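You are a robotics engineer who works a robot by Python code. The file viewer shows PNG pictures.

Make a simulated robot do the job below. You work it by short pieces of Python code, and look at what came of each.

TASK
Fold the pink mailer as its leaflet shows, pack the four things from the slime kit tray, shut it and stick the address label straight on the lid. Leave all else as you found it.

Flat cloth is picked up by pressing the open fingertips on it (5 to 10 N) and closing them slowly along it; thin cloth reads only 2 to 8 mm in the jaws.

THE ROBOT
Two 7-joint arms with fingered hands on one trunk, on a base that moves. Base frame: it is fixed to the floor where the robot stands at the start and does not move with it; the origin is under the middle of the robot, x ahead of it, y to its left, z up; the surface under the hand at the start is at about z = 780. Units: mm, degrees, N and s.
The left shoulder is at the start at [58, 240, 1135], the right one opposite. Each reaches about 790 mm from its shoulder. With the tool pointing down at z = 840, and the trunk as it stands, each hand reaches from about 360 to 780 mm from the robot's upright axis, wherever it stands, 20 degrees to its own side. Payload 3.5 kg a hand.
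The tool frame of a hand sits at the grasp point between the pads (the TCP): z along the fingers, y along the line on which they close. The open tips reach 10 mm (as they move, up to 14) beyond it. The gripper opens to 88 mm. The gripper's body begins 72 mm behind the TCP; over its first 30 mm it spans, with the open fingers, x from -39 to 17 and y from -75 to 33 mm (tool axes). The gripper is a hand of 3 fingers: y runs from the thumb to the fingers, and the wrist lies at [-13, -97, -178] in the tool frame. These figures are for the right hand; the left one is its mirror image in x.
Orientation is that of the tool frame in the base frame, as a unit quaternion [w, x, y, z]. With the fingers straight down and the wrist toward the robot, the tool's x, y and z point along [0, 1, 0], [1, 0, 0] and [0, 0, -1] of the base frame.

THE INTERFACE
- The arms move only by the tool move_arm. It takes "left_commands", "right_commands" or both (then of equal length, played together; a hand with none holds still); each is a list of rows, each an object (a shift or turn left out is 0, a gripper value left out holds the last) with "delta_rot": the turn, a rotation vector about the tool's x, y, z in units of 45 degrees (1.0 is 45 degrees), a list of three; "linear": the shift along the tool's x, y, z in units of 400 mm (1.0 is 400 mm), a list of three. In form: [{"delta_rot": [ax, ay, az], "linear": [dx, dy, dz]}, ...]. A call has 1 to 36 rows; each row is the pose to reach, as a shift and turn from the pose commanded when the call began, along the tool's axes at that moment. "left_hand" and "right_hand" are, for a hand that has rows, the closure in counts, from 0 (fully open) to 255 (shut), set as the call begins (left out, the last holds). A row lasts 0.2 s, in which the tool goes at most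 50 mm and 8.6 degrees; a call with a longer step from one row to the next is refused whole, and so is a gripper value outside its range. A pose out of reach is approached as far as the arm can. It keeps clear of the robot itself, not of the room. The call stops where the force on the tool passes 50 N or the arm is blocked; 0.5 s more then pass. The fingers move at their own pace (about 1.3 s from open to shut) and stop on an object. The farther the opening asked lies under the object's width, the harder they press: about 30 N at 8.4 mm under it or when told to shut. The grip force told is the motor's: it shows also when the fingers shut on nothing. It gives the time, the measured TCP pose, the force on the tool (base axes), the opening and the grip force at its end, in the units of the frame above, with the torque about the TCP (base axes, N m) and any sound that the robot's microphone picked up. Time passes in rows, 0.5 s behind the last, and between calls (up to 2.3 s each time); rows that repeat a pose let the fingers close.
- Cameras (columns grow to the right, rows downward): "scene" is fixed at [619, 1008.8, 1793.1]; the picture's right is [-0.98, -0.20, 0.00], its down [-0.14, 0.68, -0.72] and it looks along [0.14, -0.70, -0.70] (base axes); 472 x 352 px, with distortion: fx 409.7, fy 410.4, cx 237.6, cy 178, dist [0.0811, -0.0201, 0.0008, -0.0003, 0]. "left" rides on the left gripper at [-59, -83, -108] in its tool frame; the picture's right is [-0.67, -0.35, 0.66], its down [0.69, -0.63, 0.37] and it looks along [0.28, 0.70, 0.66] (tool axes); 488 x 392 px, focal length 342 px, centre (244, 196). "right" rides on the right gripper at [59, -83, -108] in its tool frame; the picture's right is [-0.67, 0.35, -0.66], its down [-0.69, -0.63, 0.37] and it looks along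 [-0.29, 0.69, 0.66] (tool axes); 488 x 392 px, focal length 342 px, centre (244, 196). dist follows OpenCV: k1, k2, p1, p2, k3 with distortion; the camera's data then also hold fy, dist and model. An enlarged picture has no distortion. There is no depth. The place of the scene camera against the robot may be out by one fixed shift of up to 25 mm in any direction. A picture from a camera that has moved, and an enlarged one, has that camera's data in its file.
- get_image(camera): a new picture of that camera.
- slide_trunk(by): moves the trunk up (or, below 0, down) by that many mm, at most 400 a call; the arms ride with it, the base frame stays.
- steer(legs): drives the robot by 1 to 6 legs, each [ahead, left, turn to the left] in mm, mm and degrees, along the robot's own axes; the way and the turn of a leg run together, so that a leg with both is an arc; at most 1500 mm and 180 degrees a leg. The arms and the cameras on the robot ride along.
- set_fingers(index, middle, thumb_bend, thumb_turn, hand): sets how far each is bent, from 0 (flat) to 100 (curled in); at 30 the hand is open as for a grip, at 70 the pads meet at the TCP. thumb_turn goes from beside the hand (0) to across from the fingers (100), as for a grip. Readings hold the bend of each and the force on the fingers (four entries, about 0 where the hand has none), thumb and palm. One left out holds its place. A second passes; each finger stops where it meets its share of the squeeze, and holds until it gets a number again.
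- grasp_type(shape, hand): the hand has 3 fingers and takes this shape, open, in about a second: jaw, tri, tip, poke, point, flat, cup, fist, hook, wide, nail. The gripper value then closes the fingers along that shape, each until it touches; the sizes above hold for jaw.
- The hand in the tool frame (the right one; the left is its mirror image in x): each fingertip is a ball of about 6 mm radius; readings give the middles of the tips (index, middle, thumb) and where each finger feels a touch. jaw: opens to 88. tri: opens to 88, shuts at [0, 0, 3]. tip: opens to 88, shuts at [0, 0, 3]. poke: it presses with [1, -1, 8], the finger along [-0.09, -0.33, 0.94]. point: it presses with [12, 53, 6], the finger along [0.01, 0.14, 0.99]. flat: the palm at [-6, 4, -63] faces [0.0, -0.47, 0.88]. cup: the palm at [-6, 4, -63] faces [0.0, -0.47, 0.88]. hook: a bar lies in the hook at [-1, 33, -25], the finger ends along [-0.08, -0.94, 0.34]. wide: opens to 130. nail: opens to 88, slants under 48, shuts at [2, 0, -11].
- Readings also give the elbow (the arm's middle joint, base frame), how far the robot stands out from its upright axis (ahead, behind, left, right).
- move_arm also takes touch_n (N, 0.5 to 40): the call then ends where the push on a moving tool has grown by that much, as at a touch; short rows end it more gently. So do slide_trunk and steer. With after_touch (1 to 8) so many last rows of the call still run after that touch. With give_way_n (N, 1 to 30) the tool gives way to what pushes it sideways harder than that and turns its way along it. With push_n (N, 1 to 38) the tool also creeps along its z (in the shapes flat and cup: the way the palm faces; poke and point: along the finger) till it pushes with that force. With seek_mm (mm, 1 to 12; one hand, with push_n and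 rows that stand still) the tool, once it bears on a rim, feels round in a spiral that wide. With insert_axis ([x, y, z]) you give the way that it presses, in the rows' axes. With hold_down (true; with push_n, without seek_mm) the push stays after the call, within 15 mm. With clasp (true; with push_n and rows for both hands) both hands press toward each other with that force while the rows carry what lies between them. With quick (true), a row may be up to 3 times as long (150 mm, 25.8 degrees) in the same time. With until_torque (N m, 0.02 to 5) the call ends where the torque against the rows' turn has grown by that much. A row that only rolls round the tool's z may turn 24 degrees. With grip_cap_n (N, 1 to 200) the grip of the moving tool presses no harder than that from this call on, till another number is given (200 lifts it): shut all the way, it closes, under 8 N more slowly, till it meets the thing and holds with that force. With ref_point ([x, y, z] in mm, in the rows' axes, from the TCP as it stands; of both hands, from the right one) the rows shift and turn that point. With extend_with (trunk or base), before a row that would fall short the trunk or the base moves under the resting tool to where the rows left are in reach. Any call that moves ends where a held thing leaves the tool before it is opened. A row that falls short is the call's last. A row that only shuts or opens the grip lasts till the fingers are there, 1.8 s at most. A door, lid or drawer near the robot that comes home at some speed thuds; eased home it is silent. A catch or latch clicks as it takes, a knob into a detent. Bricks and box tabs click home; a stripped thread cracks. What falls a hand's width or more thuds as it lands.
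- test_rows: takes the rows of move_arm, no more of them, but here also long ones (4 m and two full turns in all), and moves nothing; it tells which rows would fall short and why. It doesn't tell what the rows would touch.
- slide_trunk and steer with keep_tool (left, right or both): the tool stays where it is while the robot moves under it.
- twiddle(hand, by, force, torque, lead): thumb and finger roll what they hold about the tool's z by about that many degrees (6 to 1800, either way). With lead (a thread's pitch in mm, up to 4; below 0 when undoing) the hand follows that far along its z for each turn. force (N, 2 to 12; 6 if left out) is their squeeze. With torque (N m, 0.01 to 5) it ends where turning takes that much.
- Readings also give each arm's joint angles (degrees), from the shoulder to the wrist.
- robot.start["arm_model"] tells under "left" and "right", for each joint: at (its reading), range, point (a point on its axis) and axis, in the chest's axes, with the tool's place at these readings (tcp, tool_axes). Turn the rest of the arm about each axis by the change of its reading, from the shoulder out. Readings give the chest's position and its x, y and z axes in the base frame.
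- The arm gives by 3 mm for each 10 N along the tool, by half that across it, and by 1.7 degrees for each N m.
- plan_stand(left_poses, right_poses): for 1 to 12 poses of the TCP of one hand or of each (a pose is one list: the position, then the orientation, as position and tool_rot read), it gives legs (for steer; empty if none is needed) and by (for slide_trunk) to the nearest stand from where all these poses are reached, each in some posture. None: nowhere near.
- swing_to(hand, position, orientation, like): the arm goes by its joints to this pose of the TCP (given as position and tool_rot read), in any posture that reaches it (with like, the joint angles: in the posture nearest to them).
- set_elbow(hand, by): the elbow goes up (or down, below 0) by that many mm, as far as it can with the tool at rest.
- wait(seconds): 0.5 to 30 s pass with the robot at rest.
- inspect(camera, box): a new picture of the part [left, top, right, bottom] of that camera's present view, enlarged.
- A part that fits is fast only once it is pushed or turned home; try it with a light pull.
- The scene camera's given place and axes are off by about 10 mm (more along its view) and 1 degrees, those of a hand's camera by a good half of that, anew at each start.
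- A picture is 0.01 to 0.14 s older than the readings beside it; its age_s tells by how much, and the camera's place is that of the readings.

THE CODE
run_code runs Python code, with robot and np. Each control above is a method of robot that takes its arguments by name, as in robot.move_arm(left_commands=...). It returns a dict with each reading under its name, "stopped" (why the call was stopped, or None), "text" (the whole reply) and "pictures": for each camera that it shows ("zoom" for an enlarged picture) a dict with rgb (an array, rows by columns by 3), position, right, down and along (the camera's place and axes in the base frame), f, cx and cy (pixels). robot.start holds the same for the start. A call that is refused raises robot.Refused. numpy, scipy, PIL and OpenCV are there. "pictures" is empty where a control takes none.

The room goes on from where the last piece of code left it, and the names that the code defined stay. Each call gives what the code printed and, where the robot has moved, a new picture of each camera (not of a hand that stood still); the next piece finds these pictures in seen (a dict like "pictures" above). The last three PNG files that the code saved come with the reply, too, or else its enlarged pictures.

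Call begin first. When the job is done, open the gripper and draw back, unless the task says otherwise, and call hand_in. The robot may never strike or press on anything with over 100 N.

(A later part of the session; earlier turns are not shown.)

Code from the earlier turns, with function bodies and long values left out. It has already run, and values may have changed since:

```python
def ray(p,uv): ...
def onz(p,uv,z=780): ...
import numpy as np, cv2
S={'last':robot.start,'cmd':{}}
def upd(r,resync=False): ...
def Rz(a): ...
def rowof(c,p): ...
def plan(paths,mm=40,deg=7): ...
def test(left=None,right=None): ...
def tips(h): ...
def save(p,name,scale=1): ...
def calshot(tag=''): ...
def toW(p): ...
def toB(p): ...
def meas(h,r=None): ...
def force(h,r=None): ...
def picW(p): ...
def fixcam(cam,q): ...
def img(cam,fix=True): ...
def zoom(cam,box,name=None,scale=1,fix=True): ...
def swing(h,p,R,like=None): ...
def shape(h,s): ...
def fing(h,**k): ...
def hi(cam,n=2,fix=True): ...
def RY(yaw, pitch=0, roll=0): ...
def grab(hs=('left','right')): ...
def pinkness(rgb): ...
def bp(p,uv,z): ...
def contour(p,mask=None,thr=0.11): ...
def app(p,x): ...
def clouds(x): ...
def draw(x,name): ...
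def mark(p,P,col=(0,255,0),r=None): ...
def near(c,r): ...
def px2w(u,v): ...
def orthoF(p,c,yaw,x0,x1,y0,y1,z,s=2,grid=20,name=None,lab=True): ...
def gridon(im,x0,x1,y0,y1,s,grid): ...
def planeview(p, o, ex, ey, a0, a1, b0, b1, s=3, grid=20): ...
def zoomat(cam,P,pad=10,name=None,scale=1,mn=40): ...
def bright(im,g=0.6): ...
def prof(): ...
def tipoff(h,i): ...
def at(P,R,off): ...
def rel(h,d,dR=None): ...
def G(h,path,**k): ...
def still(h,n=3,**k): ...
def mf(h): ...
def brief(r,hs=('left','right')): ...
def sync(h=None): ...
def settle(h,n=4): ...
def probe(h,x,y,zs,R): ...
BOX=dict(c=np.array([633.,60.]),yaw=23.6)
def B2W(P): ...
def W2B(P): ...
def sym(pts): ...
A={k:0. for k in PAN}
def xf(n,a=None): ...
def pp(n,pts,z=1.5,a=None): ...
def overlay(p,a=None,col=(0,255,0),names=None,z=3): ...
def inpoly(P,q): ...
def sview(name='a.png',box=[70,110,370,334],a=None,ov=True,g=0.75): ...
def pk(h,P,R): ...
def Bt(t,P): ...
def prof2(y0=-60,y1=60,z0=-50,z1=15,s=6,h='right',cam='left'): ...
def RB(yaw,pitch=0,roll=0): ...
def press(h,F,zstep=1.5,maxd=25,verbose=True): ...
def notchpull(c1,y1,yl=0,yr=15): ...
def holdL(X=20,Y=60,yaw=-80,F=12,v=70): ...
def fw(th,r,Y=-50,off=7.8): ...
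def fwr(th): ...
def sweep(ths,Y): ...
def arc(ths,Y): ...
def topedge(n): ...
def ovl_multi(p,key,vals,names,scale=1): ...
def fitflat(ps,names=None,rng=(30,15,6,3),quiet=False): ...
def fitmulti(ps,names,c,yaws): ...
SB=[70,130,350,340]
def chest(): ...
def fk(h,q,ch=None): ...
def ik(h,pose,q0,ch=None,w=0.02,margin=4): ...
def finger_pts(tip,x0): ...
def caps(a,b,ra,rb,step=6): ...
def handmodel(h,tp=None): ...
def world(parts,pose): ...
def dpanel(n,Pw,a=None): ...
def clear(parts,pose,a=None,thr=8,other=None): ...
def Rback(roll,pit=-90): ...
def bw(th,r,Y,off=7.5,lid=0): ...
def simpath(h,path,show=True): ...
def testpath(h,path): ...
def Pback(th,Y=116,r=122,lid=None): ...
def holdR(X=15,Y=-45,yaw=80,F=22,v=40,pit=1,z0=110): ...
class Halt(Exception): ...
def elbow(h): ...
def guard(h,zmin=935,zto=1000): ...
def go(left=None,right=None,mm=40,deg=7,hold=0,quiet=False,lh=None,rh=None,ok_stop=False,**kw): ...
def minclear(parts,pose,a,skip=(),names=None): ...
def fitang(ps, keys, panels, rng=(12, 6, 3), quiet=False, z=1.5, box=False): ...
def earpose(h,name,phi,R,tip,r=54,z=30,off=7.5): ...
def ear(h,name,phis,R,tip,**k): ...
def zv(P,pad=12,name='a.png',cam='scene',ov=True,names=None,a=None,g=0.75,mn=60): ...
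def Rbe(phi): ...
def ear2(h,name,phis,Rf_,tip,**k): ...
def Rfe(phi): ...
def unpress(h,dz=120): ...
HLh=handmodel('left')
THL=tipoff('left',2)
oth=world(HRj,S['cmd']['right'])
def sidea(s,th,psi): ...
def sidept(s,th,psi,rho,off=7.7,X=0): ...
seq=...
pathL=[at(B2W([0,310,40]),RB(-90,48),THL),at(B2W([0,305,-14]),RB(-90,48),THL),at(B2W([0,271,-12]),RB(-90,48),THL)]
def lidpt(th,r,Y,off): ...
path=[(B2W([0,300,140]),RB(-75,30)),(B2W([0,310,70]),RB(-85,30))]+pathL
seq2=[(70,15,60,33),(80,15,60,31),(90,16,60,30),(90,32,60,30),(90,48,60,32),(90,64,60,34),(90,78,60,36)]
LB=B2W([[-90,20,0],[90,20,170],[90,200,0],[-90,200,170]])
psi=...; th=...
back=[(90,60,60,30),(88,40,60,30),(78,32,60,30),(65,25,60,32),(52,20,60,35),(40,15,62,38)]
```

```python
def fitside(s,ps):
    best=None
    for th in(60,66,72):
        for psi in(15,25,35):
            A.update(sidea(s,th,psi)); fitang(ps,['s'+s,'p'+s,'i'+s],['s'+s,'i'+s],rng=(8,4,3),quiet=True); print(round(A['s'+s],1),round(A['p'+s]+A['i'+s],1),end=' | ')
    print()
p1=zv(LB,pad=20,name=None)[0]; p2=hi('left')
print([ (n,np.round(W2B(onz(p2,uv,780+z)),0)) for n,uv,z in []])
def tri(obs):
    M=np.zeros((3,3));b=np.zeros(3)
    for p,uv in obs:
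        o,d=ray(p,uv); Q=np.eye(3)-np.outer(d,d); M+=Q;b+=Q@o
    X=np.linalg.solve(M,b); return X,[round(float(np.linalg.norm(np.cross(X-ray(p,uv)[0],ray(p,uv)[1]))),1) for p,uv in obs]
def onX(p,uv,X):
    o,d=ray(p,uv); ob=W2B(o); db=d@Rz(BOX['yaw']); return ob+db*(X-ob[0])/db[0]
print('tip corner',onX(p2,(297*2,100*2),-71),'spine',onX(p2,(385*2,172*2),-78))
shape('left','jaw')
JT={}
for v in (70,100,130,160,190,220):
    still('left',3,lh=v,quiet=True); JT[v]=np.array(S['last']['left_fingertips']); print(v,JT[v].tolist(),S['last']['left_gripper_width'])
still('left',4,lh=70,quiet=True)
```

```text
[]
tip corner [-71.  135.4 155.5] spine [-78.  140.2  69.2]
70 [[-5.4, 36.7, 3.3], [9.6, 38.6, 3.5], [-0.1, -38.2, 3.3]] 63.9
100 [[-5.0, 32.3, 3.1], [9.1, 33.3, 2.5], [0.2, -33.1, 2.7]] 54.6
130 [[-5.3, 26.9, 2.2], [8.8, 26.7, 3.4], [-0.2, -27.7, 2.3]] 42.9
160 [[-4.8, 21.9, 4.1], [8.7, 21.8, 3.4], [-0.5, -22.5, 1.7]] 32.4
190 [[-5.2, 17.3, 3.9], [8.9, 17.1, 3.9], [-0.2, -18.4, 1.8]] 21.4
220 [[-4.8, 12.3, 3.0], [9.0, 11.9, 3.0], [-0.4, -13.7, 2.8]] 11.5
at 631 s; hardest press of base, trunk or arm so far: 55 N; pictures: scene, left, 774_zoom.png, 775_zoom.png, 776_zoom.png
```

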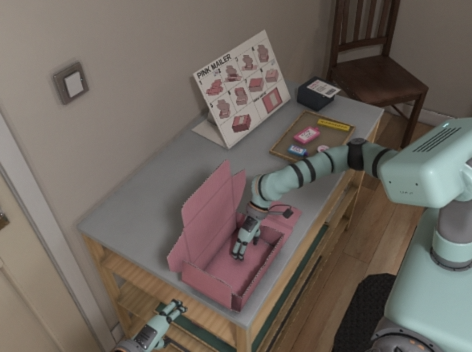

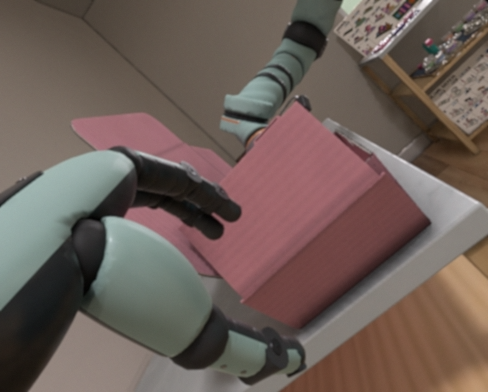

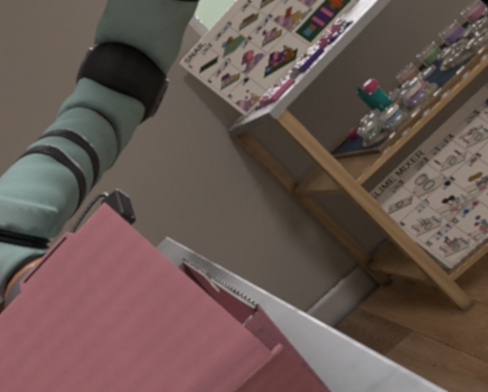

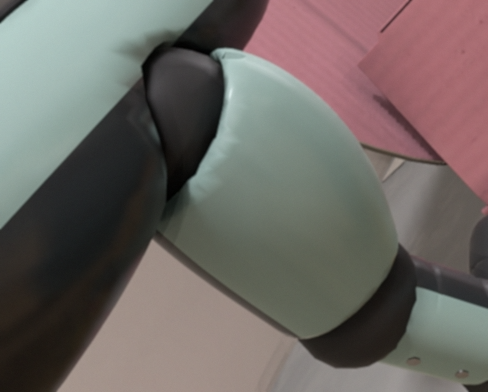

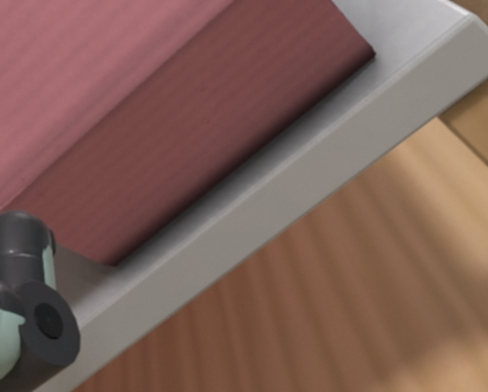

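```python
A.update(sidea('L',71,23))
def jawtips(h,d):
    sg=1 if h=='right' else -1; return np.array([[5.1*sg,d/2-0.6,3.2],[-9*sg,d/2-0.2,3.2],[0.2*sg,-d/2-0.4,2.5]])
def vof(d): return int(np.clip(round(70+(76-d)/0.338),0,255))
def rollpose(s,th,psi,rho=52,pit=None,zt=None,ut=7.6,d=None):
    sy=1 if s=='L' else -1; F=W2B(sidept(s,th,psi,rho,7.5)); uF=F[1]*sy-118.5
    if pit is None: 
        d=np.hypot(ut-uF,F[2]-zt); pit=np.degrees(np.arctan2(F[2]-zt,ut-uF))
    R=RB(-90*sy,pit); h='left' if s=='L' else 'right'
    return at(B2W(F),R,[0,d/2-0.4,3.2]),d,pit
ROLL=[dict(th=60,psi=15,rho=56,pit=52,d=76),dict(th=72,psi=23,rho=56,pit=52,d=76),dict(th=82,psi=26,rho=55,pit=52,d=76),dict(th=90,psi=35,rho=54,pit=50,d=76),dict(th=90,psi=50,pit=45,d=76),dict(th=90,psi=65,pit=38,d=76),dict(th=90,psi=78,pit=34,d=76),
 dict(th=90,psi=90,zt=53),dict(th=90,psi=105,zt=49),dict(th=90,psi=118,zt=46),dict(th=90,psi=130,zt=43),dict(th=90,psi=141,zt=40),dict(th=90,psi=151,zt=37),dict(th=90,psi=160,zt=34),dict(th=90,psi=168,zt=32),dict(th=90,psi=175,zt=30),dict(th=90,psi=180,zt=29)]
for k in ROLL:
    p_,d,pit=rollpose('L',**k); print(k['psi'],round(d,1),vof(d),round(pit),clear(handmodel('left',jawtips('left',d)),p_,sidea('L',k['th'],k['psi']),thr=4,other=oth))
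assert testpath('left',[rollpose('L',**k)[0] for k in ROLL])
def roll(s,ks):
    h='left' if s=='L' else 'right'
    for k in ks:
        p_,d,pit=rollpose(s,**k); kw={h[0]+'h':vof(d)}
        r=G(h,p_,mm=5 if k['psi']>85 else 10,deg=4,hold=1,quiet=True,**kw); t=np.array(r[h+'_fingertips'])
        print(k['psi'],r[h+'_finger forces'],mf(h),'d=%.1f/%.1f'%(t[:2,1].mean()-t[2,1],d),[l for l in r['text'].split('\n') if 'sound' in l or 'click' in l or 'heard' in l])
        A.update(sidea(s,k['th'],k['psi']))
p0=rollpose('L',**ROLL[0])[0]
G('left',(p0[0]+[0,20,0],p0[1]),quiet=True,mm=20)
roll('L',ROLL[:9]); zv(LB)
```

```text
15 76 70 52 ['index/iL 0', 'indextip/iL 0', 'middle/iL 0', 'middletip/iL -0']
23 76 70 52 ['index/iL 4', 'indextip/iL 0', 'middle/iL 4', 'middletip/iL -0']
26 76 70 52 ['indextip/iL 0', 'middletip/iL -0']
35 76 70 50 ['indextip/iL 0', 'middletip/iL -0']
50 76 70 45 ['indextip/iL -0', 'middletip/iL 0']
65 76 70 38 ['indextip/iL -0', 'middletip/iL 0']
78 76 70 34 ['indextip/iL -0', 'middletip/iL 0', 'thumbtip/sL 2']
90 75.9 70 32 ['indextip/iL -0', 'middletip/iL 0', 'thumbtip/sL 0']
105 71.7 83 24 ['indextip/iL -0', 'middletip/iL 0', 'thumbtip/sL 0']
118 66.2 99 18 ['indextip/iL -0', 'middletip/iL 0', 'thumbtip/sL 0']
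130 60.0 117 12 ['indextip/iL -0', 'middletip/iL 0', 'thumbtip/sL -0']
141 53.2 137 8 ['indextip/iL -0', 'middletip/iL 0', 'thumbtip/sL -0']
151 46.3 158 4 ['indextip/iL -0', 'middletip/iL 0', 'thumbtip/sL -0']
160 39.4 178 2 ['indextip/iL -0', 'middletip/iL 0', 'thumb/sL 3', 'thumb/pL 3', 'thumbtip/sL -0']
168 32.7 198 0 ['indextip/iL -0', 'middletip/iL 0', 'thumb/sL 2', 'thumb/pL 2', 'thumbtip/sL -0']
175 26.6 216 -1 ['indextip/iL -0', 'middletip/iL 0', 'thumb/sL 2', 'thumb/pL 3', 'thumbtip/sL -0']
180 22.1 229 -1 ['indextip/feL 3', 'indextip/iL -0', 'middletip/beL 2', 'middletip/iL 0', 'thumb/sL 2', 'thumb/pL 3', 'thumbtip/sL -0']
every row is in reach
15 [0.1, 0.0, 0.0, 0.0, 0.1, 0.1] [0.3 0.3 0.2] d=77.1/76.0 []
23 [0.2, 0.1, 0.0, 0.0, 0.0, 0.0] [0.3 0.  0.1] d=77.1/76.0 []
26 [0.0, 0.3, 0.0, 0.0, 0.0, 0.0] [ 0.5 -0.1  0.4] d=77.1/76.0 []
35 [0.0, 0.3, 0.1, 0.1, 0.1, 0.1] [-0.5  0.4  0.5] d=77.1/76.0 []
50 [0.0, 0.8, 0.0, 0.0, 0.0, 0.0] [0.2 0.8 0.7] d=77.1/76.0 []
65 [0.1, 1.5, 0.0, 0.0, 0.0, 0.1] [-0.3  0.6  1.4] d=77.1/76.0 []
78 [0.0, 2.0, 0.0, 0.0, 0.0, 0.0] [-0.2 -0.1  1.7] d=77.1/76.0 []
90 [0.2, 1.7, 0.0, 0.1, 0.1, 0.1] [-0.5 -0.1  1.5] d=77.1/75.9 []
105 [0.0, 1.2, 0.1, 0.1, 0.1, 0.0] [ 0.5 -0.5  1.9] d=73.4/71.7 []
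at 642 s; hardest press of base, trunk or arm so far: 55 N; pictures: scene, left, a.png
```

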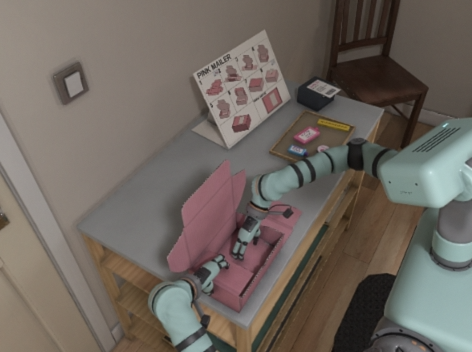

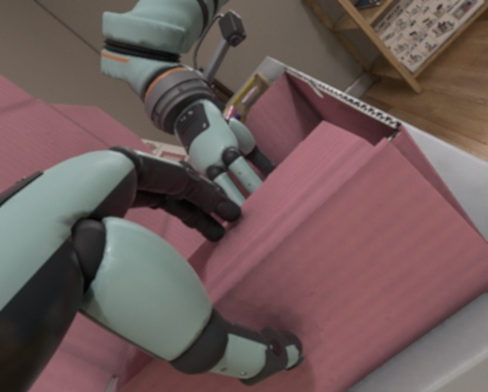

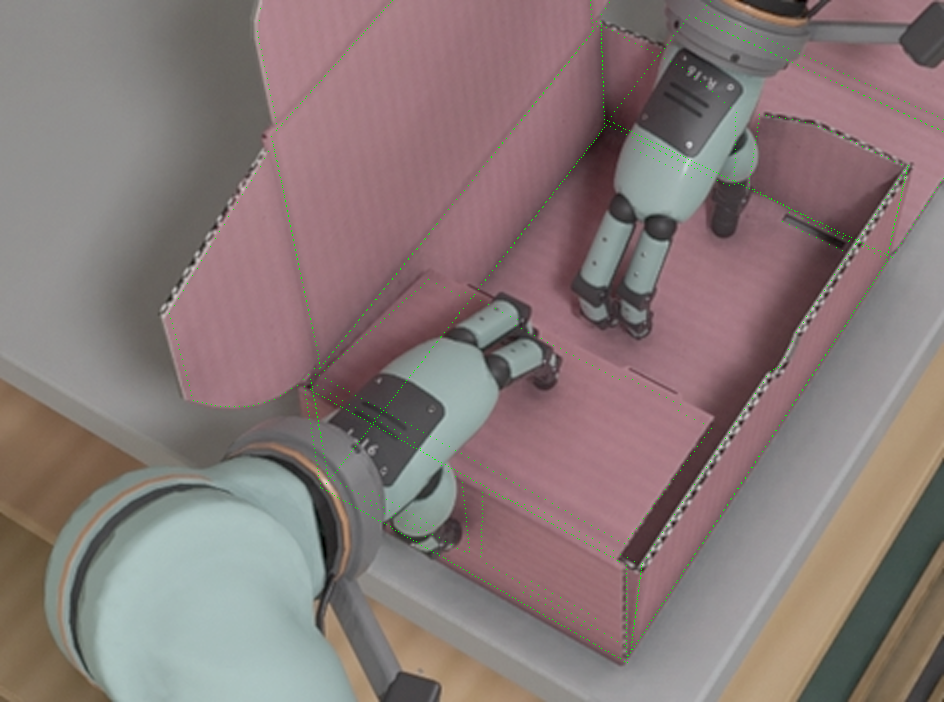

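```python
roll('L',ROLL[9:15]); zv(LB)
def rview(name='b.png',cam='right',P=None):
    P=B2W([[-75,100,0],[75,100,0],[75,118,80],[-75,118,80],[0,80,0]]) if P is None else P
    return zv(P,pad=8,name=name,cam=cam,ov=False,g=0.6)
rview()
```

```text
118 [1.6, 0.7, 0.0, 0.1, 3.4, 0.1] [-0.4  2.2  3.8] d=61.2/66.2 []
130 [2.0, 0.2, 0.0, 0.1, 0.9, 0.0] [-0.4  1.1  2.4] d=57.3/60.0 []
141 [2.5, 0.4, 0.1, 0.0, 4.9, 0.0] [-0.6  2.9  3.6] d=48.9/53.2 []
151 [1.7, 0.1, 0.0, 0.1, 1.3, 0.0] [-1.7  0.5  3.2] d=43.5/46.3 []
160 [1.8, 0.0, 0.0, 0.0, 4.5, 0.1] [-0.   4.1  5.1] d=32.8/39.4 []
168 [11.0, 4.7, 0.0, 0.0, 14.8, 0.0] [ 0.  -0.4  5.1] d=30.2/32.7 []
at 648 s; hardest press of base, trunk or arm so far: 55 N; pictures: scene, left, a.png, b.png
```

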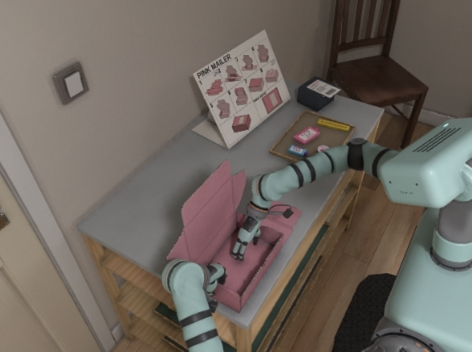

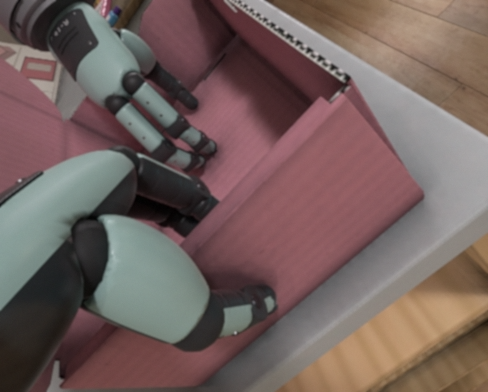

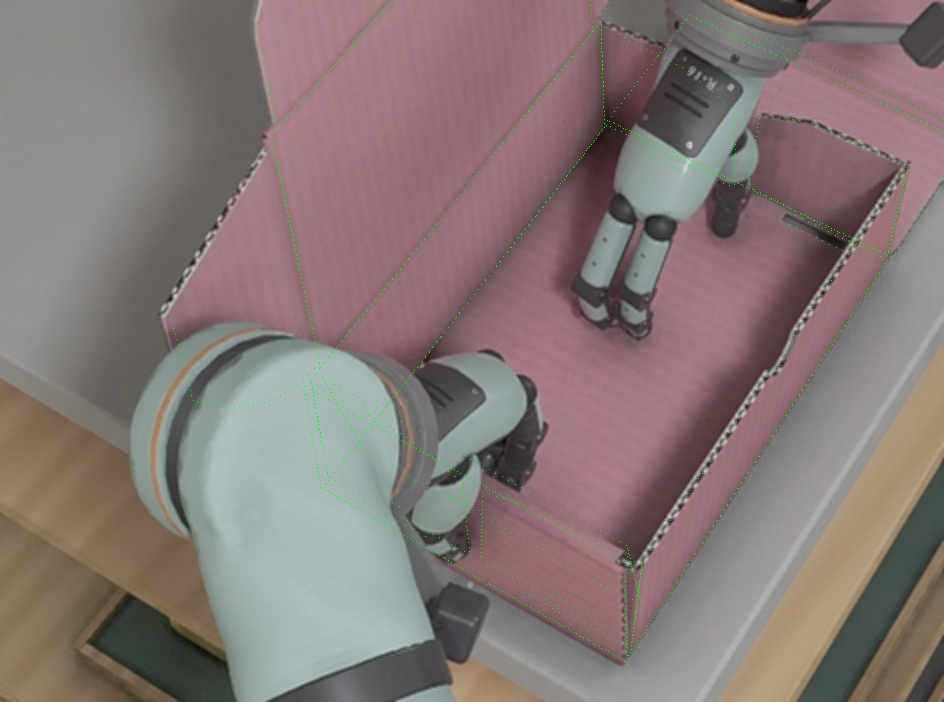

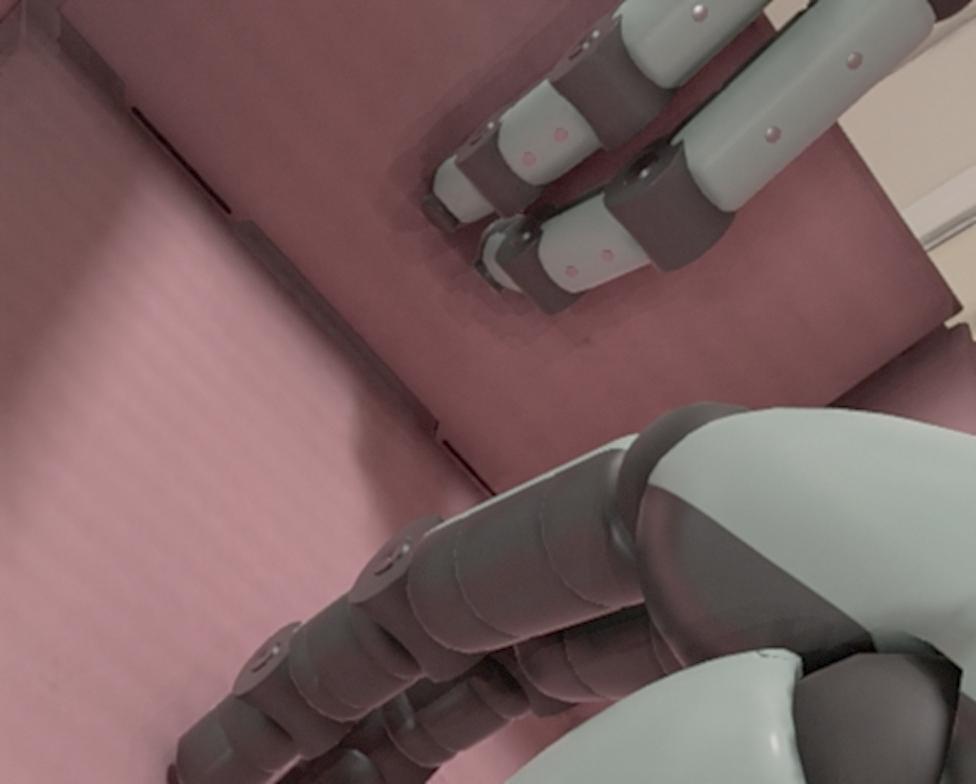

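```python
roll('L',ROLL[15:16]); print(S['last']['text'][-600:])
rview()
```

```text
175 [17.8, 7.5, 0.0, 0.1, 22.7, 0.0] [-4.3 -0.5  9.5] d=25.7/26.6 []
], [-8.6, 35.6, 3.4], [-2.0, -35.1, 2.2]]
right_touch: [[7.7, 35.1, 9.7], [-5.6, 34.7, 10.0], [3.0, -39.3, 8.9]]
right_joint angles: [67.4, 45.3, -61.5, 93.5, 103.4, -61.7, -12.7]
right_elbow: [461.6, 82.5, 995.3]
left joints allow a turn about the tool's z of: [220.0, -140.0]
trunk travel left (down, up): [-180.0, 274.0]
robot x, y, heading: [281.6, 551.4, -20.3]
stands out: [572.0, 255.0, 429.0, 447.0]
chest position: [307.7, 541.6, 1100.5]
chest axes: [[0.9183, -0.3422, -0.1991], [0.3492, 0.9371, 0.0], [0.1866, -0.0695, 0.98]]
hardest press of base, trunk or arm so far: 55 N
stops so far: 3
at 649 s; hardest press of base, trunk or arm so far: 55 N; pictures: scene, left, b.png
```

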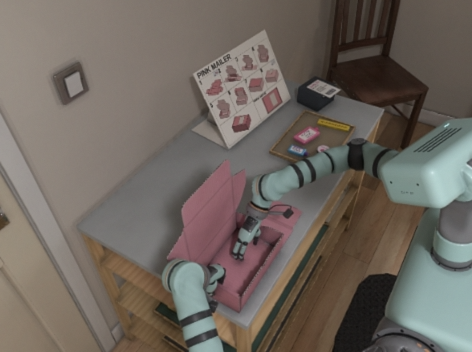

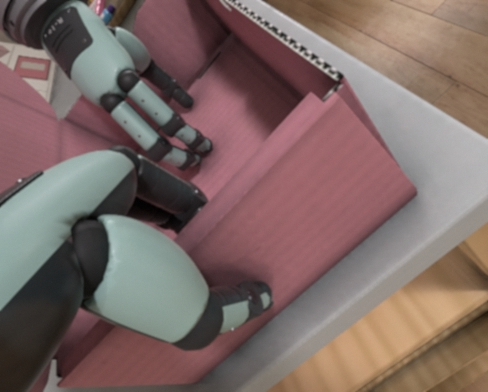

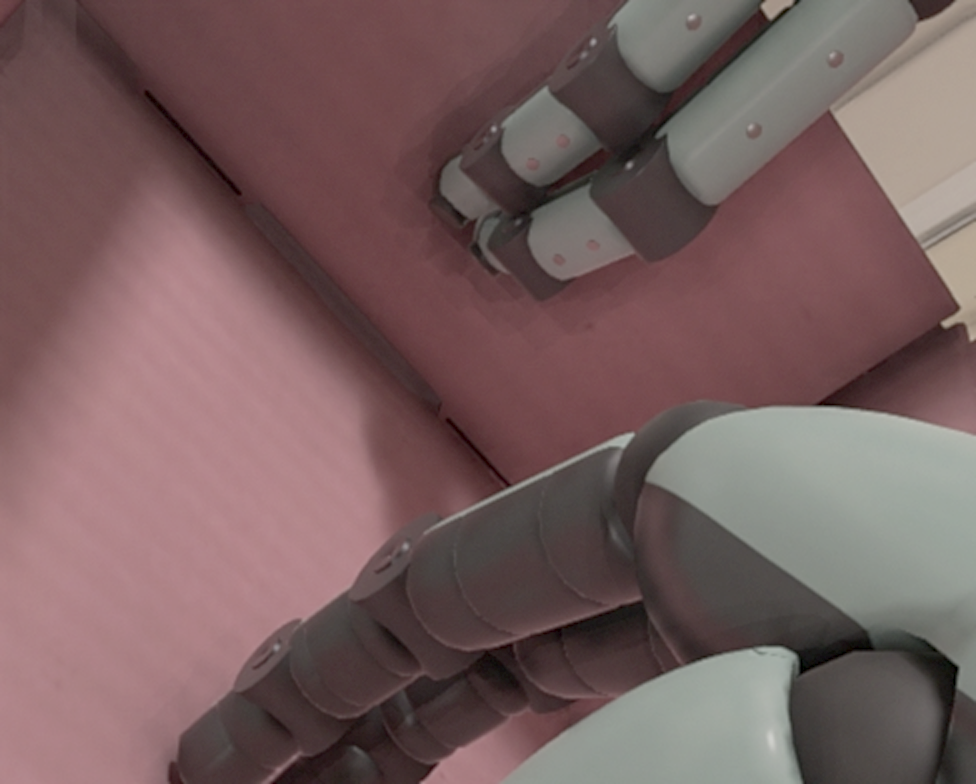

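```python
roll('L',ROLL[16:17]); r=S['last']; print([k for k in r if k not in robot.start], r['left_gripper_width'],r['left_gripper_force'],r['left_fingertips'],r['left_touch'])
r=still('left',4,lh=245,quiet=True); print(r['left_gripper_width'],r['left_gripper_force'],r['left_finger forces'],mf('left'),[k for k in r if k not in robot.start]); print(W2B(tips('left')))
rview()
```

```text
180 [15.0, 5.8, 0.0, 0.0, 22.8, 0.1] [0.4 2.1 6.7] d=16.6/22.1 []
['left_touch', 'right_touch', "left joints allow a turn about the tool's z of", 'hardest press of base, trunk or arm so far', 'stops so far'] 12.4 23.8 [[-6.9, 8.7, 2.3], [9.4, 10.3, 1.0], [-0.8, -7.1, 0.4]] [[-7.0, 6.2, 2.8], [9.3, 6.0, 1.2], [-1.4, -3.6, 0.2]]
10.5 25.1 [15.1, 7.4, 0.0, 0.0, 22.1, 0.0] [-0.7  0.5  7.5] ['left_mean force', 'left_touch', 'right_mean force', 'right_touch', "left joints allow a turn about the tool's z of", 'heard', 'hardest press of base, trunk or arm so far', 'stops so far']
[[ -5.7 106.   32.8]
 [  9.8 104.1  34.8]
 [ -0.2 121.   34.2]]
at 652 s; hardest press of base, trunk or arm so far: 55 N; pictures: scene, left, b.png
```

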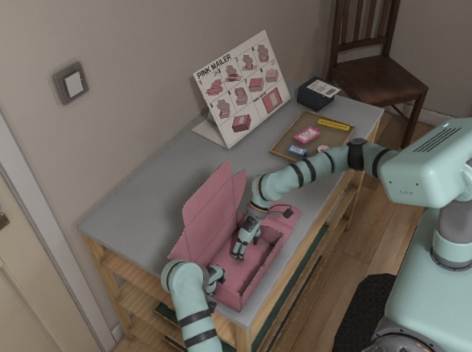

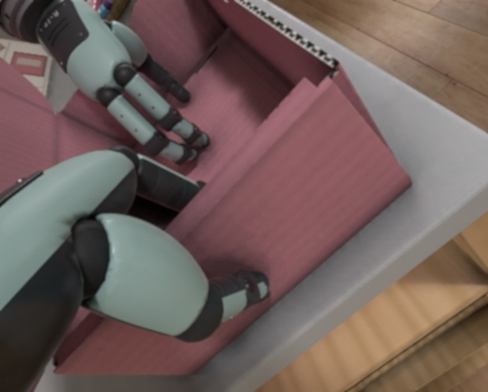

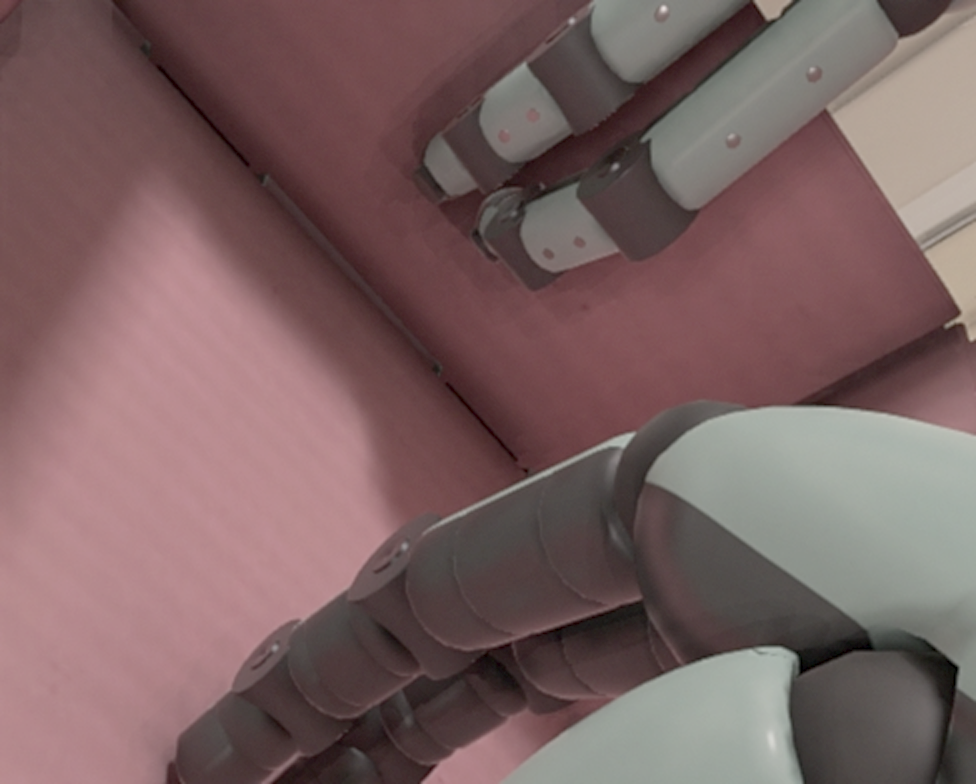

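```python
print(S['last']['heard'])
for v in (215,190,150):
    r=still('left',2,lh=v,quiet=True); print(r['left_gripper_width'],r['left_finger forces'],r.get('heard'))
G('left',rel('left',[0,0,100]),quiet=True,mm=20)
G('left',(B2W([-10,230,150]),RB(-75,10)),quiet=True)
A['sL']=90;A['pL']=90;A['iL']=90
rview(); zv(LB)
```

```text
click, click, click, click
14.7 [0.5, 0.3, 0.0, 0.1, 0.6, 0.0] None
22.6 [0.0, 0.0, 0.0, 0.0, 0.2, 0.0] None
35.8 [0.0, 0.0, 0.0, 0.0, 0.0, 0.0] None
at 660 s; hardest press of base, trunk or arm so far: 55 N; pictures: scene, left, b.png, a.png
```

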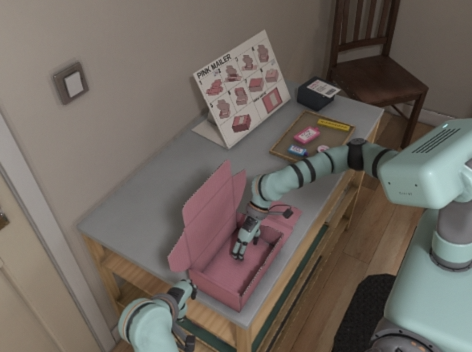

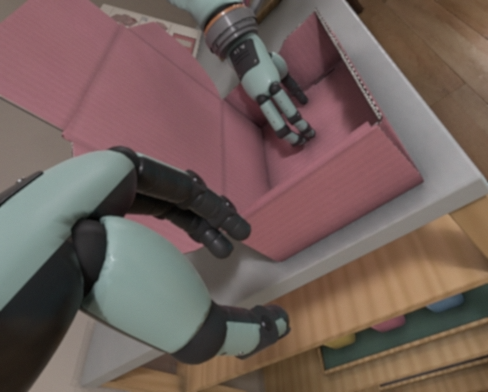

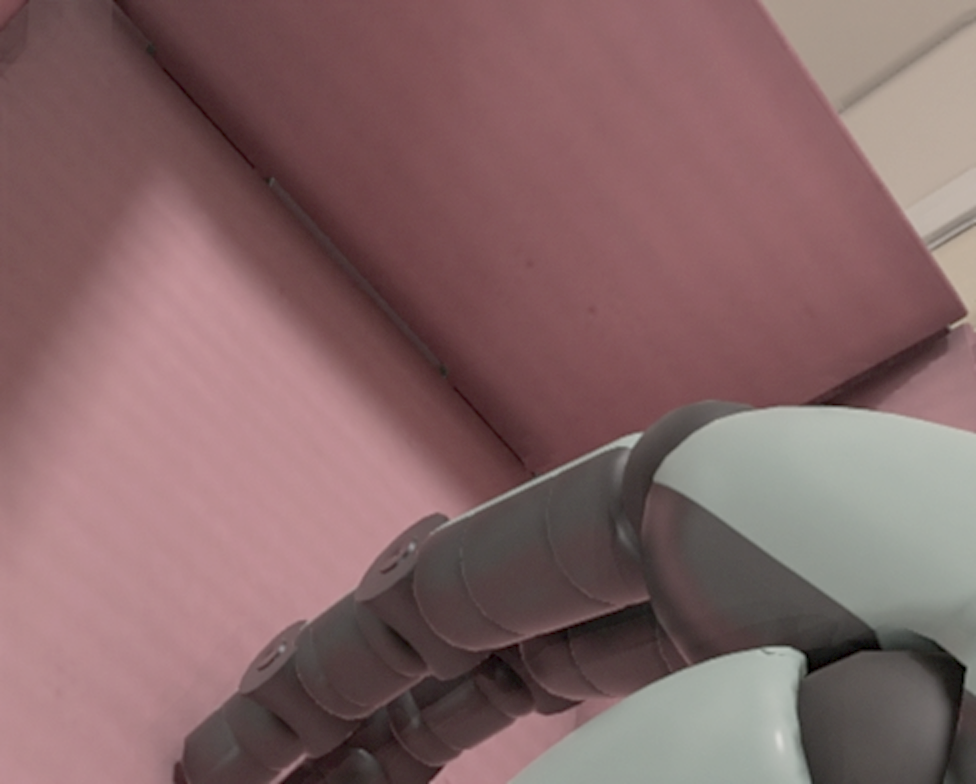

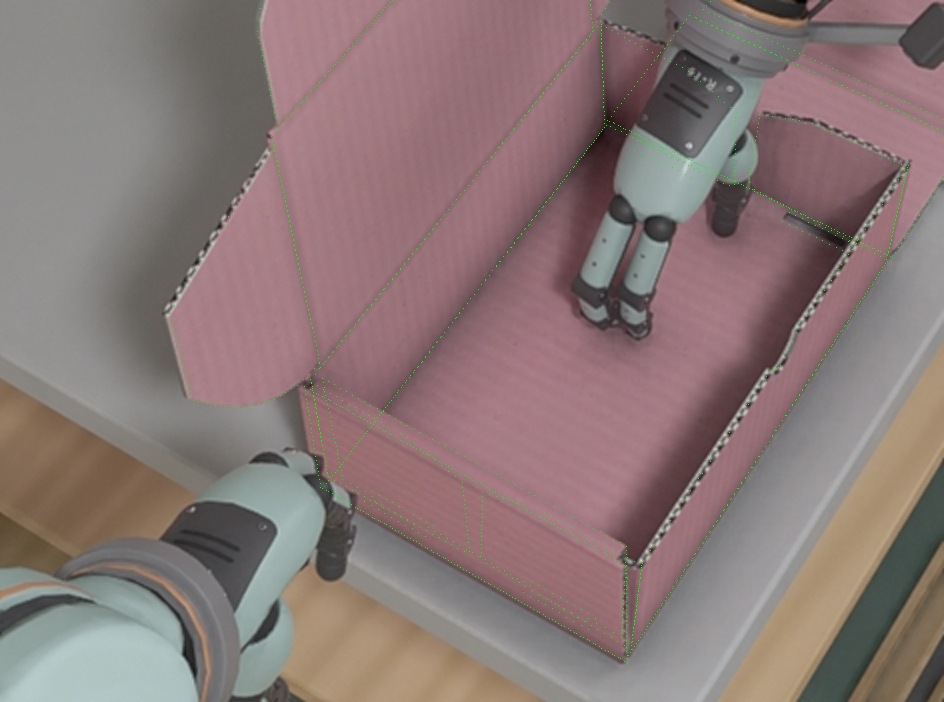

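```python
A['front']=88.5
unpress('right',125)
still('left',2,lh=140,quiet=True); still('right',2,rh=150,quiet=True)
HLj=handmodel('left');HRj=handmodel('right')
pl=[(B2W([0,115,130]),RB(-90,0)),(B2W([0,115,52]),RB(-90,0))]
pr=[(B2W([-78,-60,130]),RB(0,0)),(B2W([-78,-60,54]),RB(0,0))]
print(clear(HLj,pl[1],thr=6),clear(HRj,pr[1],thr=6,other=world(HLj,pl[1])))
c0=BOX['c'].copy();y0=BOX['yaw'];c1=np.array([486,195.]);y1=-30
def carry(pose,t):
    c=c0+(c1-c0)*t; dR=Rz((y1-y0)*t); return (dR@(pose[0]-np.r_[c0,0])+np.r_[c,0],dR@pose[1])
ts=np.linspace(0,1,7)[1:]
okl=testpath('left',pl+[carry(pl[1],t) for t in ts]); okr=testpath('right',pr+[carry(pr[1],t) for t in ts])
```

```text
[right off target by 3.6 mm 0.2 deg]
t=660.6
  r p=[489.6 163.3 798.8] e=[0. 0. 0.] F=[-0.3  0.5  0.9] w=55.6 ff=[0.1, 0.1, 0.0, 0.1, 0.0, 0.1]
  hardest press of base, trunk or arm so far: 55 N
  stops so far: 3
  stopped in row 2 (right hand): the held thing left the tool; the commanded pose is now the measured one
[] []
every row is in reach
right hand would fall short: row 11, 12 (row 11: joint 7 at its end (1 is at the shoulder); short by 8.0 mm and 7.0 degrees; another posture of the arm reaches the last pose; with extend_with the robot looks for a place from which the rows are in reach)
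at 665 s; hardest press of base, trunk or arm so far: 55 N; pictures: scene, right, left
```

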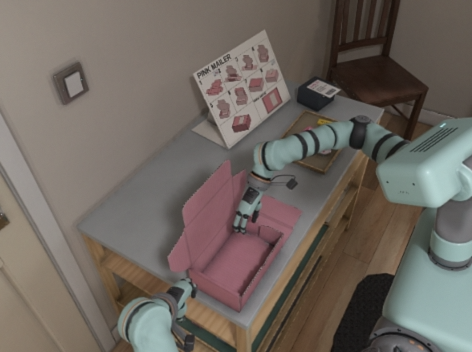

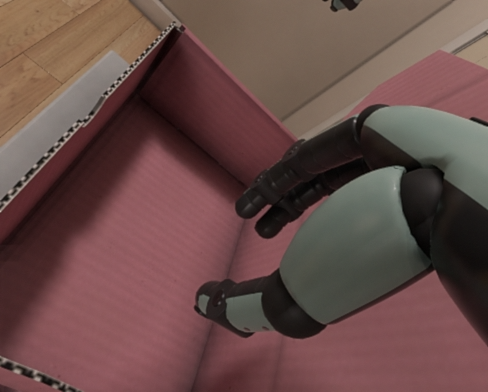

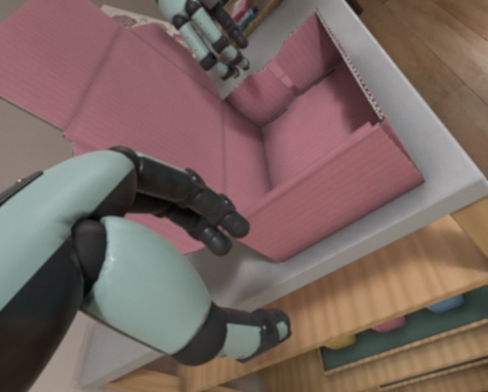

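```python
def carryR(t):
    p_=carry(pr[1],t); return (p_[0],RY(y0-15*t))
assert testpath('right',pr+[carryR(t) for t in ts])
go(left=pl,right=pr,quiet=True,mm=25,hold=1)
r=go(left=pl[1],right=pr[1],lh=255,rh=255,grip_cap_n=10,hold=6)
r=go(left=[carry(pl[1],t) for t in ts],right=[carryR(t) for t in ts],mm=8,deg=3,hold=2)
BOX['c']=c1.copy();BOX['yaw']=y1
sview('a.png',box=SB)
```

```text
every row is in reach
t=671.6
  l p=[489.3 332.3 832.6] e=[ 0.8 -1.   0.6] F=[-0.1 -0.2  0.2] w=5.5 ff=[4.6, 1.6, 0.0, 0.0, 6.2, 0.0]
  r p=[411.  158.8 836.2] e=[1.2 0.2 2.2] F=[0.  0.2 0.2] w=0.2 ff=[1.1, 0.1, 0.0, 0.1, 0.9, 0.0]
  left_touch: [[-5.1, 1.5, 2.9], [9.3, 2.0, 2.9], [0.0, -8.9, 2.0]]
  right_touch: [[4.7, -0.5, 4.1], None, [-0.5, -3.9, 1.6]]
  hardest press of base, trunk or arm so far: 55 N
  stops so far: 3
t=674.9
  l p=[544.3 293.4 831.3] e=[ 0.7 -1.1 -0.6] F=[-0.4  0.8  0.7] w=3.4 ff=[7.0, 2.6, 0.0, 0.1, 9.6, 0.0]
  r p=[388.5 181.9 834.6] e=[ 0.1 -0.1  0.5] F=[ 0.6 -0.5  0.7] w=0.0 ff=[8.8, 0.3, 0.0, 0.0, 8.7, 0.1]
  left_touch: [[-3.9, 1.7, 4.6], [9.5, 1.0, 2.7], [0.1, -8.2, 3.7]]
  right_touch: [[5.3, 0.9, 4.2], [-8.3, -2.5, 3.1], [-0.5, -3.2, 1.3]]
  hardest press of base, trunk or arm so far: 55 N
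  stops so far: 3
at 675 s; hardest press of base, trunk or arm so far: 55 N; pictures: scene, right, left, a.png
```

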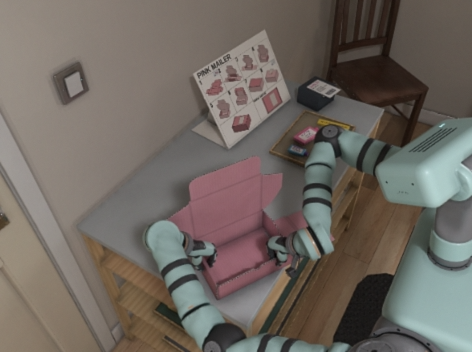

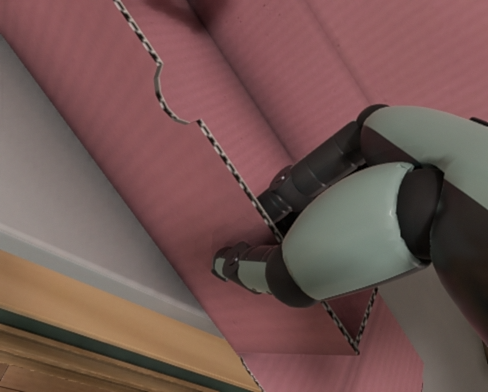

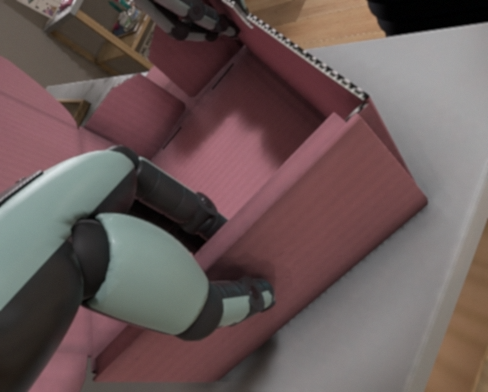

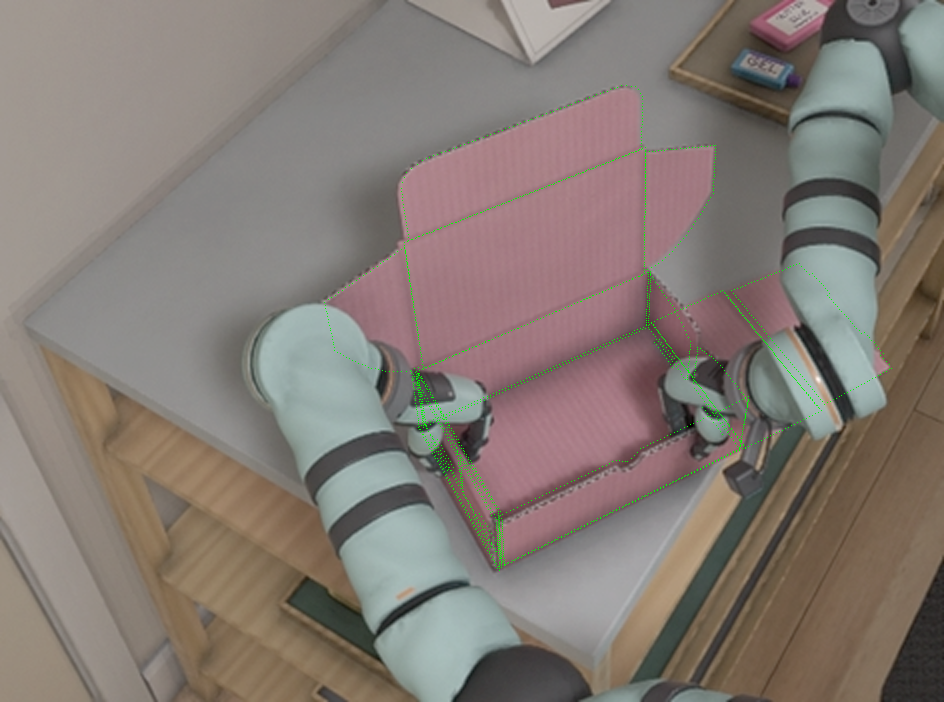

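```python
go(left=S['cmd']['left'],right=S['cmd']['right'],lh=150,rh=150,grip_cap_n=200,hold=3,quiet=True)
go(left=rel('left',[0,0,75]),right=rel('right',[0,0,80]),quiet=True,mm=25)
G('right',[(B2W([-40,-200,150]),RB(60,10)),(B2W([0,-300,110]),RB(88,25))],quiet=True)
still('left',3,lh=90,quiet=True); HLj=handmodel('left')
fitang([sview(None,SB),hi('right')],['back','lid'],['lid','tuck','dL','dR','sR','iR'],rng=(6,3),box=True)
path=[(B2W([0,52,125]),RB(-78,1)),(B2W([0,52,16]),RB(-78,1))]
for p_ in plan({'left':path},20,10)['left']: 
    c=clear(HLj,p_,thr=4)
    if c: print(c)
assert testpath('left',path)
G('left',path,quiet=True,mm=25,hold=2); press('left',18); print(elbow('left'))
shape('right','nail'); still('right',5,rh=140,quiet=True); fing('right',index=5,middle=5); still('right',6,quiet=True); print(S['last']['right_fingertips'])
HRh=handmodel('right'); THR=tipoff('right',2); oth=world(HLj,S['cmd']['left'])
seq=[(0,0,66,45),(5,4,66,45),(15,10,64,44),(30,15,62,42),(45,15,60,38),(60,15,60,35)]
XH=-8
for th,psi,rho,pit in seq+seq2:
    print(th,psi,clear(HRh,at(sidept('R',th,psi,rho,X=XH),RB(90,pit),THR),sidea('R',th,psi),thr=6,other=oth))
pathR=[at(B2W([XH,-310,40]),RB(90,45),THR),at(B2W([XH,-305,-13]),RB(90,45),THR),at(B2W([XH,-271,-11]),RB(90,45),THR)]
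print([clear(HRh,p_) for p_ in pathR])
testpath('right',pathR+[at(sidept('R',th,psi,rho,X=XH),RB(90,pit),THR) for th,psi,rho,pit in seq+seq2])
sview('a.png',box=[150,150,380,320])
```

```text
[right off target by 111.3 mm 35.1 deg]
t=680.3
  r p=[376.5 128.1 918.9] e=[0. 0. 0.] F=[-0.8  0.5  0.2] w=36.6 ff=[0.0, 0.0, 0.0, 0.0, 0.0, 0.0]
  right hand out of reach, approached as far as the arm can: row 3 (row 3: joint 4 at its end (1 is at the shoulder); short by 9.0 mm and 3.0 degrees)
  hardest press of base, trunk or arm so far: 55 N
  stops so far: 3
Traceback (most recent call last):
  File "code79", line 4, in <module>
    G('right',[(B2W([-40,-200,150]),RB(60,10)),(B2W([0,-300,110]),RB(88,25))],quiet=True)
    ~^^^^^^^^^^^^^^^^^^^^^^^^^^^^^^^^^^^^^^^^^^^^^^^^^^^^^^^^^^^^^^^^^^^^^^^^^^^^^^^^^^^^
  File "code46", line 40, in go
    print(brief(r,hs)); raise Halt(str(r['stopped']))
                        ^^^^^^^^^^^^^^^^^^^^^^^^^^^^^
Halt: None
at 680 s; hardest press of base, trunk or arm so far: 55 N; pictures: scene, right, left
```

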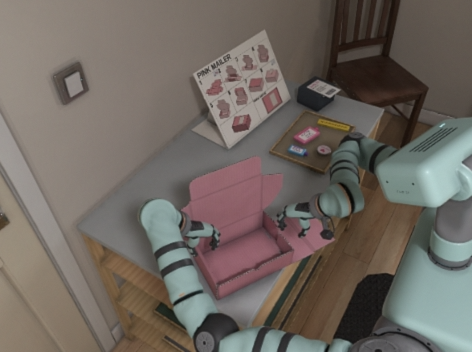

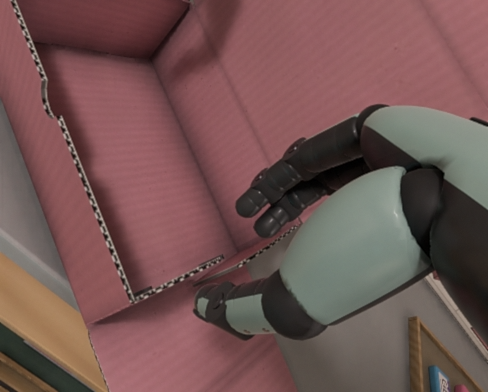

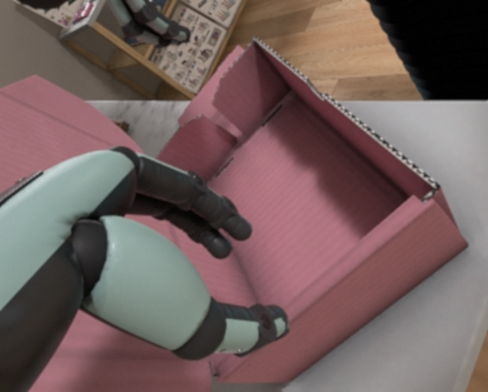

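```python
r=upd(robot.steer(legs=[[-45,60,-6]],keep_tool='both'),True); print(toW(r['robot x, y, heading'][:2]+[0]),r['robot x, y, heading'],elbow('left'),elbow('right'))
path=[(B2W([-40,-200,150]),RB(65,10)),(B2W([0,-300,110]),RB(88,25))]
assert testpath('right',path)
G('right',path,quiet=True)
still('left',3,lh=90,quiet=True); HLj=handmodel('left')
fitang([sview(None,SB),hi('right')],['back','lid'],['lid','tuck','dL','dR','sR','iR'],rng=(6,3),box=True)
path=[(B2W([0,52,125]),RB(-78,1)),(B2W([0,52,16]),RB(-78,1))]
for p_ in plan({'left':path},20,10)['left']: 
    c=clear(HLj,p_,thr=4)
    if c: print(c)
assert testpath('left',path)
G('left',path,quiet=True,mm=25,hold=2); press('left',18); print(elbow('left'))
shape('right','nail'); still('right',5,rh=140,quiet=True); fing('right',index=5,middle=5); still('right',6,quiet=True); print(S['last']['right_fingertips'])
HRh=handmodel('right'); THR=tipoff('right',2); oth=world(HLj,S['cmd']['left'])
seq=[(0,0,66,45),(5,4,66,45),(15,10,64,44),(30,15,62,42),(45,15,60,38),(60,15,60,35)]
XH=-8
for th,psi,rho,pit in seq+seq2:
    print(th,psi,clear(HRh,at(sidept('R',th,psi,rho,X=XH),RB(90,pit),THR),sidea('R',th,psi),thr=6,other=oth))
pathR=[at(B2W([XH,-310,40]),RB(90,45),THR),at(B2W([XH,-305,-13]),RB(90,45),THR),at(B2W([XH,-271,-11]),RB(90,45),THR)]
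print([clear(HRh,p_) for p_ in pathR])
testpath('right',pathR+[at(sidept('R',th,psi,rho,X=XH),RB(90,pit),THR) for th,psi,rho,pit in seq+seq2])
sview('a.png',box=[150,150,380,320])
```

```text
[-62.5 279.9   0. ] [262.0, 627.4, -26.2] [ 344.8  494.  1025. ] [ 203.9 -137.8  956.2]
every row is in reach
angles {'back': np.float64(91.2), 'lid': np.float64(-3.3)} {'c': array([490.7, 196.2]), 'yaw': np.float64(-30.575608608872194)} 268 0.7
['thumbtip/base 3']
every row is in reach
press left [-2.  50.8  5. ] [-1.6 -0.9 18.8] [4.0, 2.0, 0.0, 0.0, 13.5, 0.0]
[317.1 487.9 950.9]
[[8.1, 75.6, -14.7], [-9.1, 80.1, -9.3], [1.4, -26.6, -11.4]]
0 0 ['thumb/iR 1', 'thumbtip/iR -0']
5 4 ['thumb/iR 2', 'thumbtip/iR -0']
15 10 ['thumb/iR 4', 'thumbtip/iR -0']
30 15 ['thumbtip/iR -0']
45 15 ['thumbtip/iR -0']
60 15 ['thumbtip/iR -0']
70 15 ['thumbtip/iR -0']
80 15 ['thumbtip/iR -0']
90 16 ['thumbtip/iR -0']
90 32 ['thumbtip/iR -0']
90 48 ['thumbtip/iR -0']
90 64 ['thumb/iR 4', 'thumbtip/iR -0']
90 78 ['thumb/iR 2', 'thumbtip/iR -0']
[[], [], ['thumb/iR 5', 'thumbtip/iR 5']]
every row is in reach
at 705 s; hardest press of base, trunk or arm so far: 55 N; pictures: scene, right, left, a.png
```

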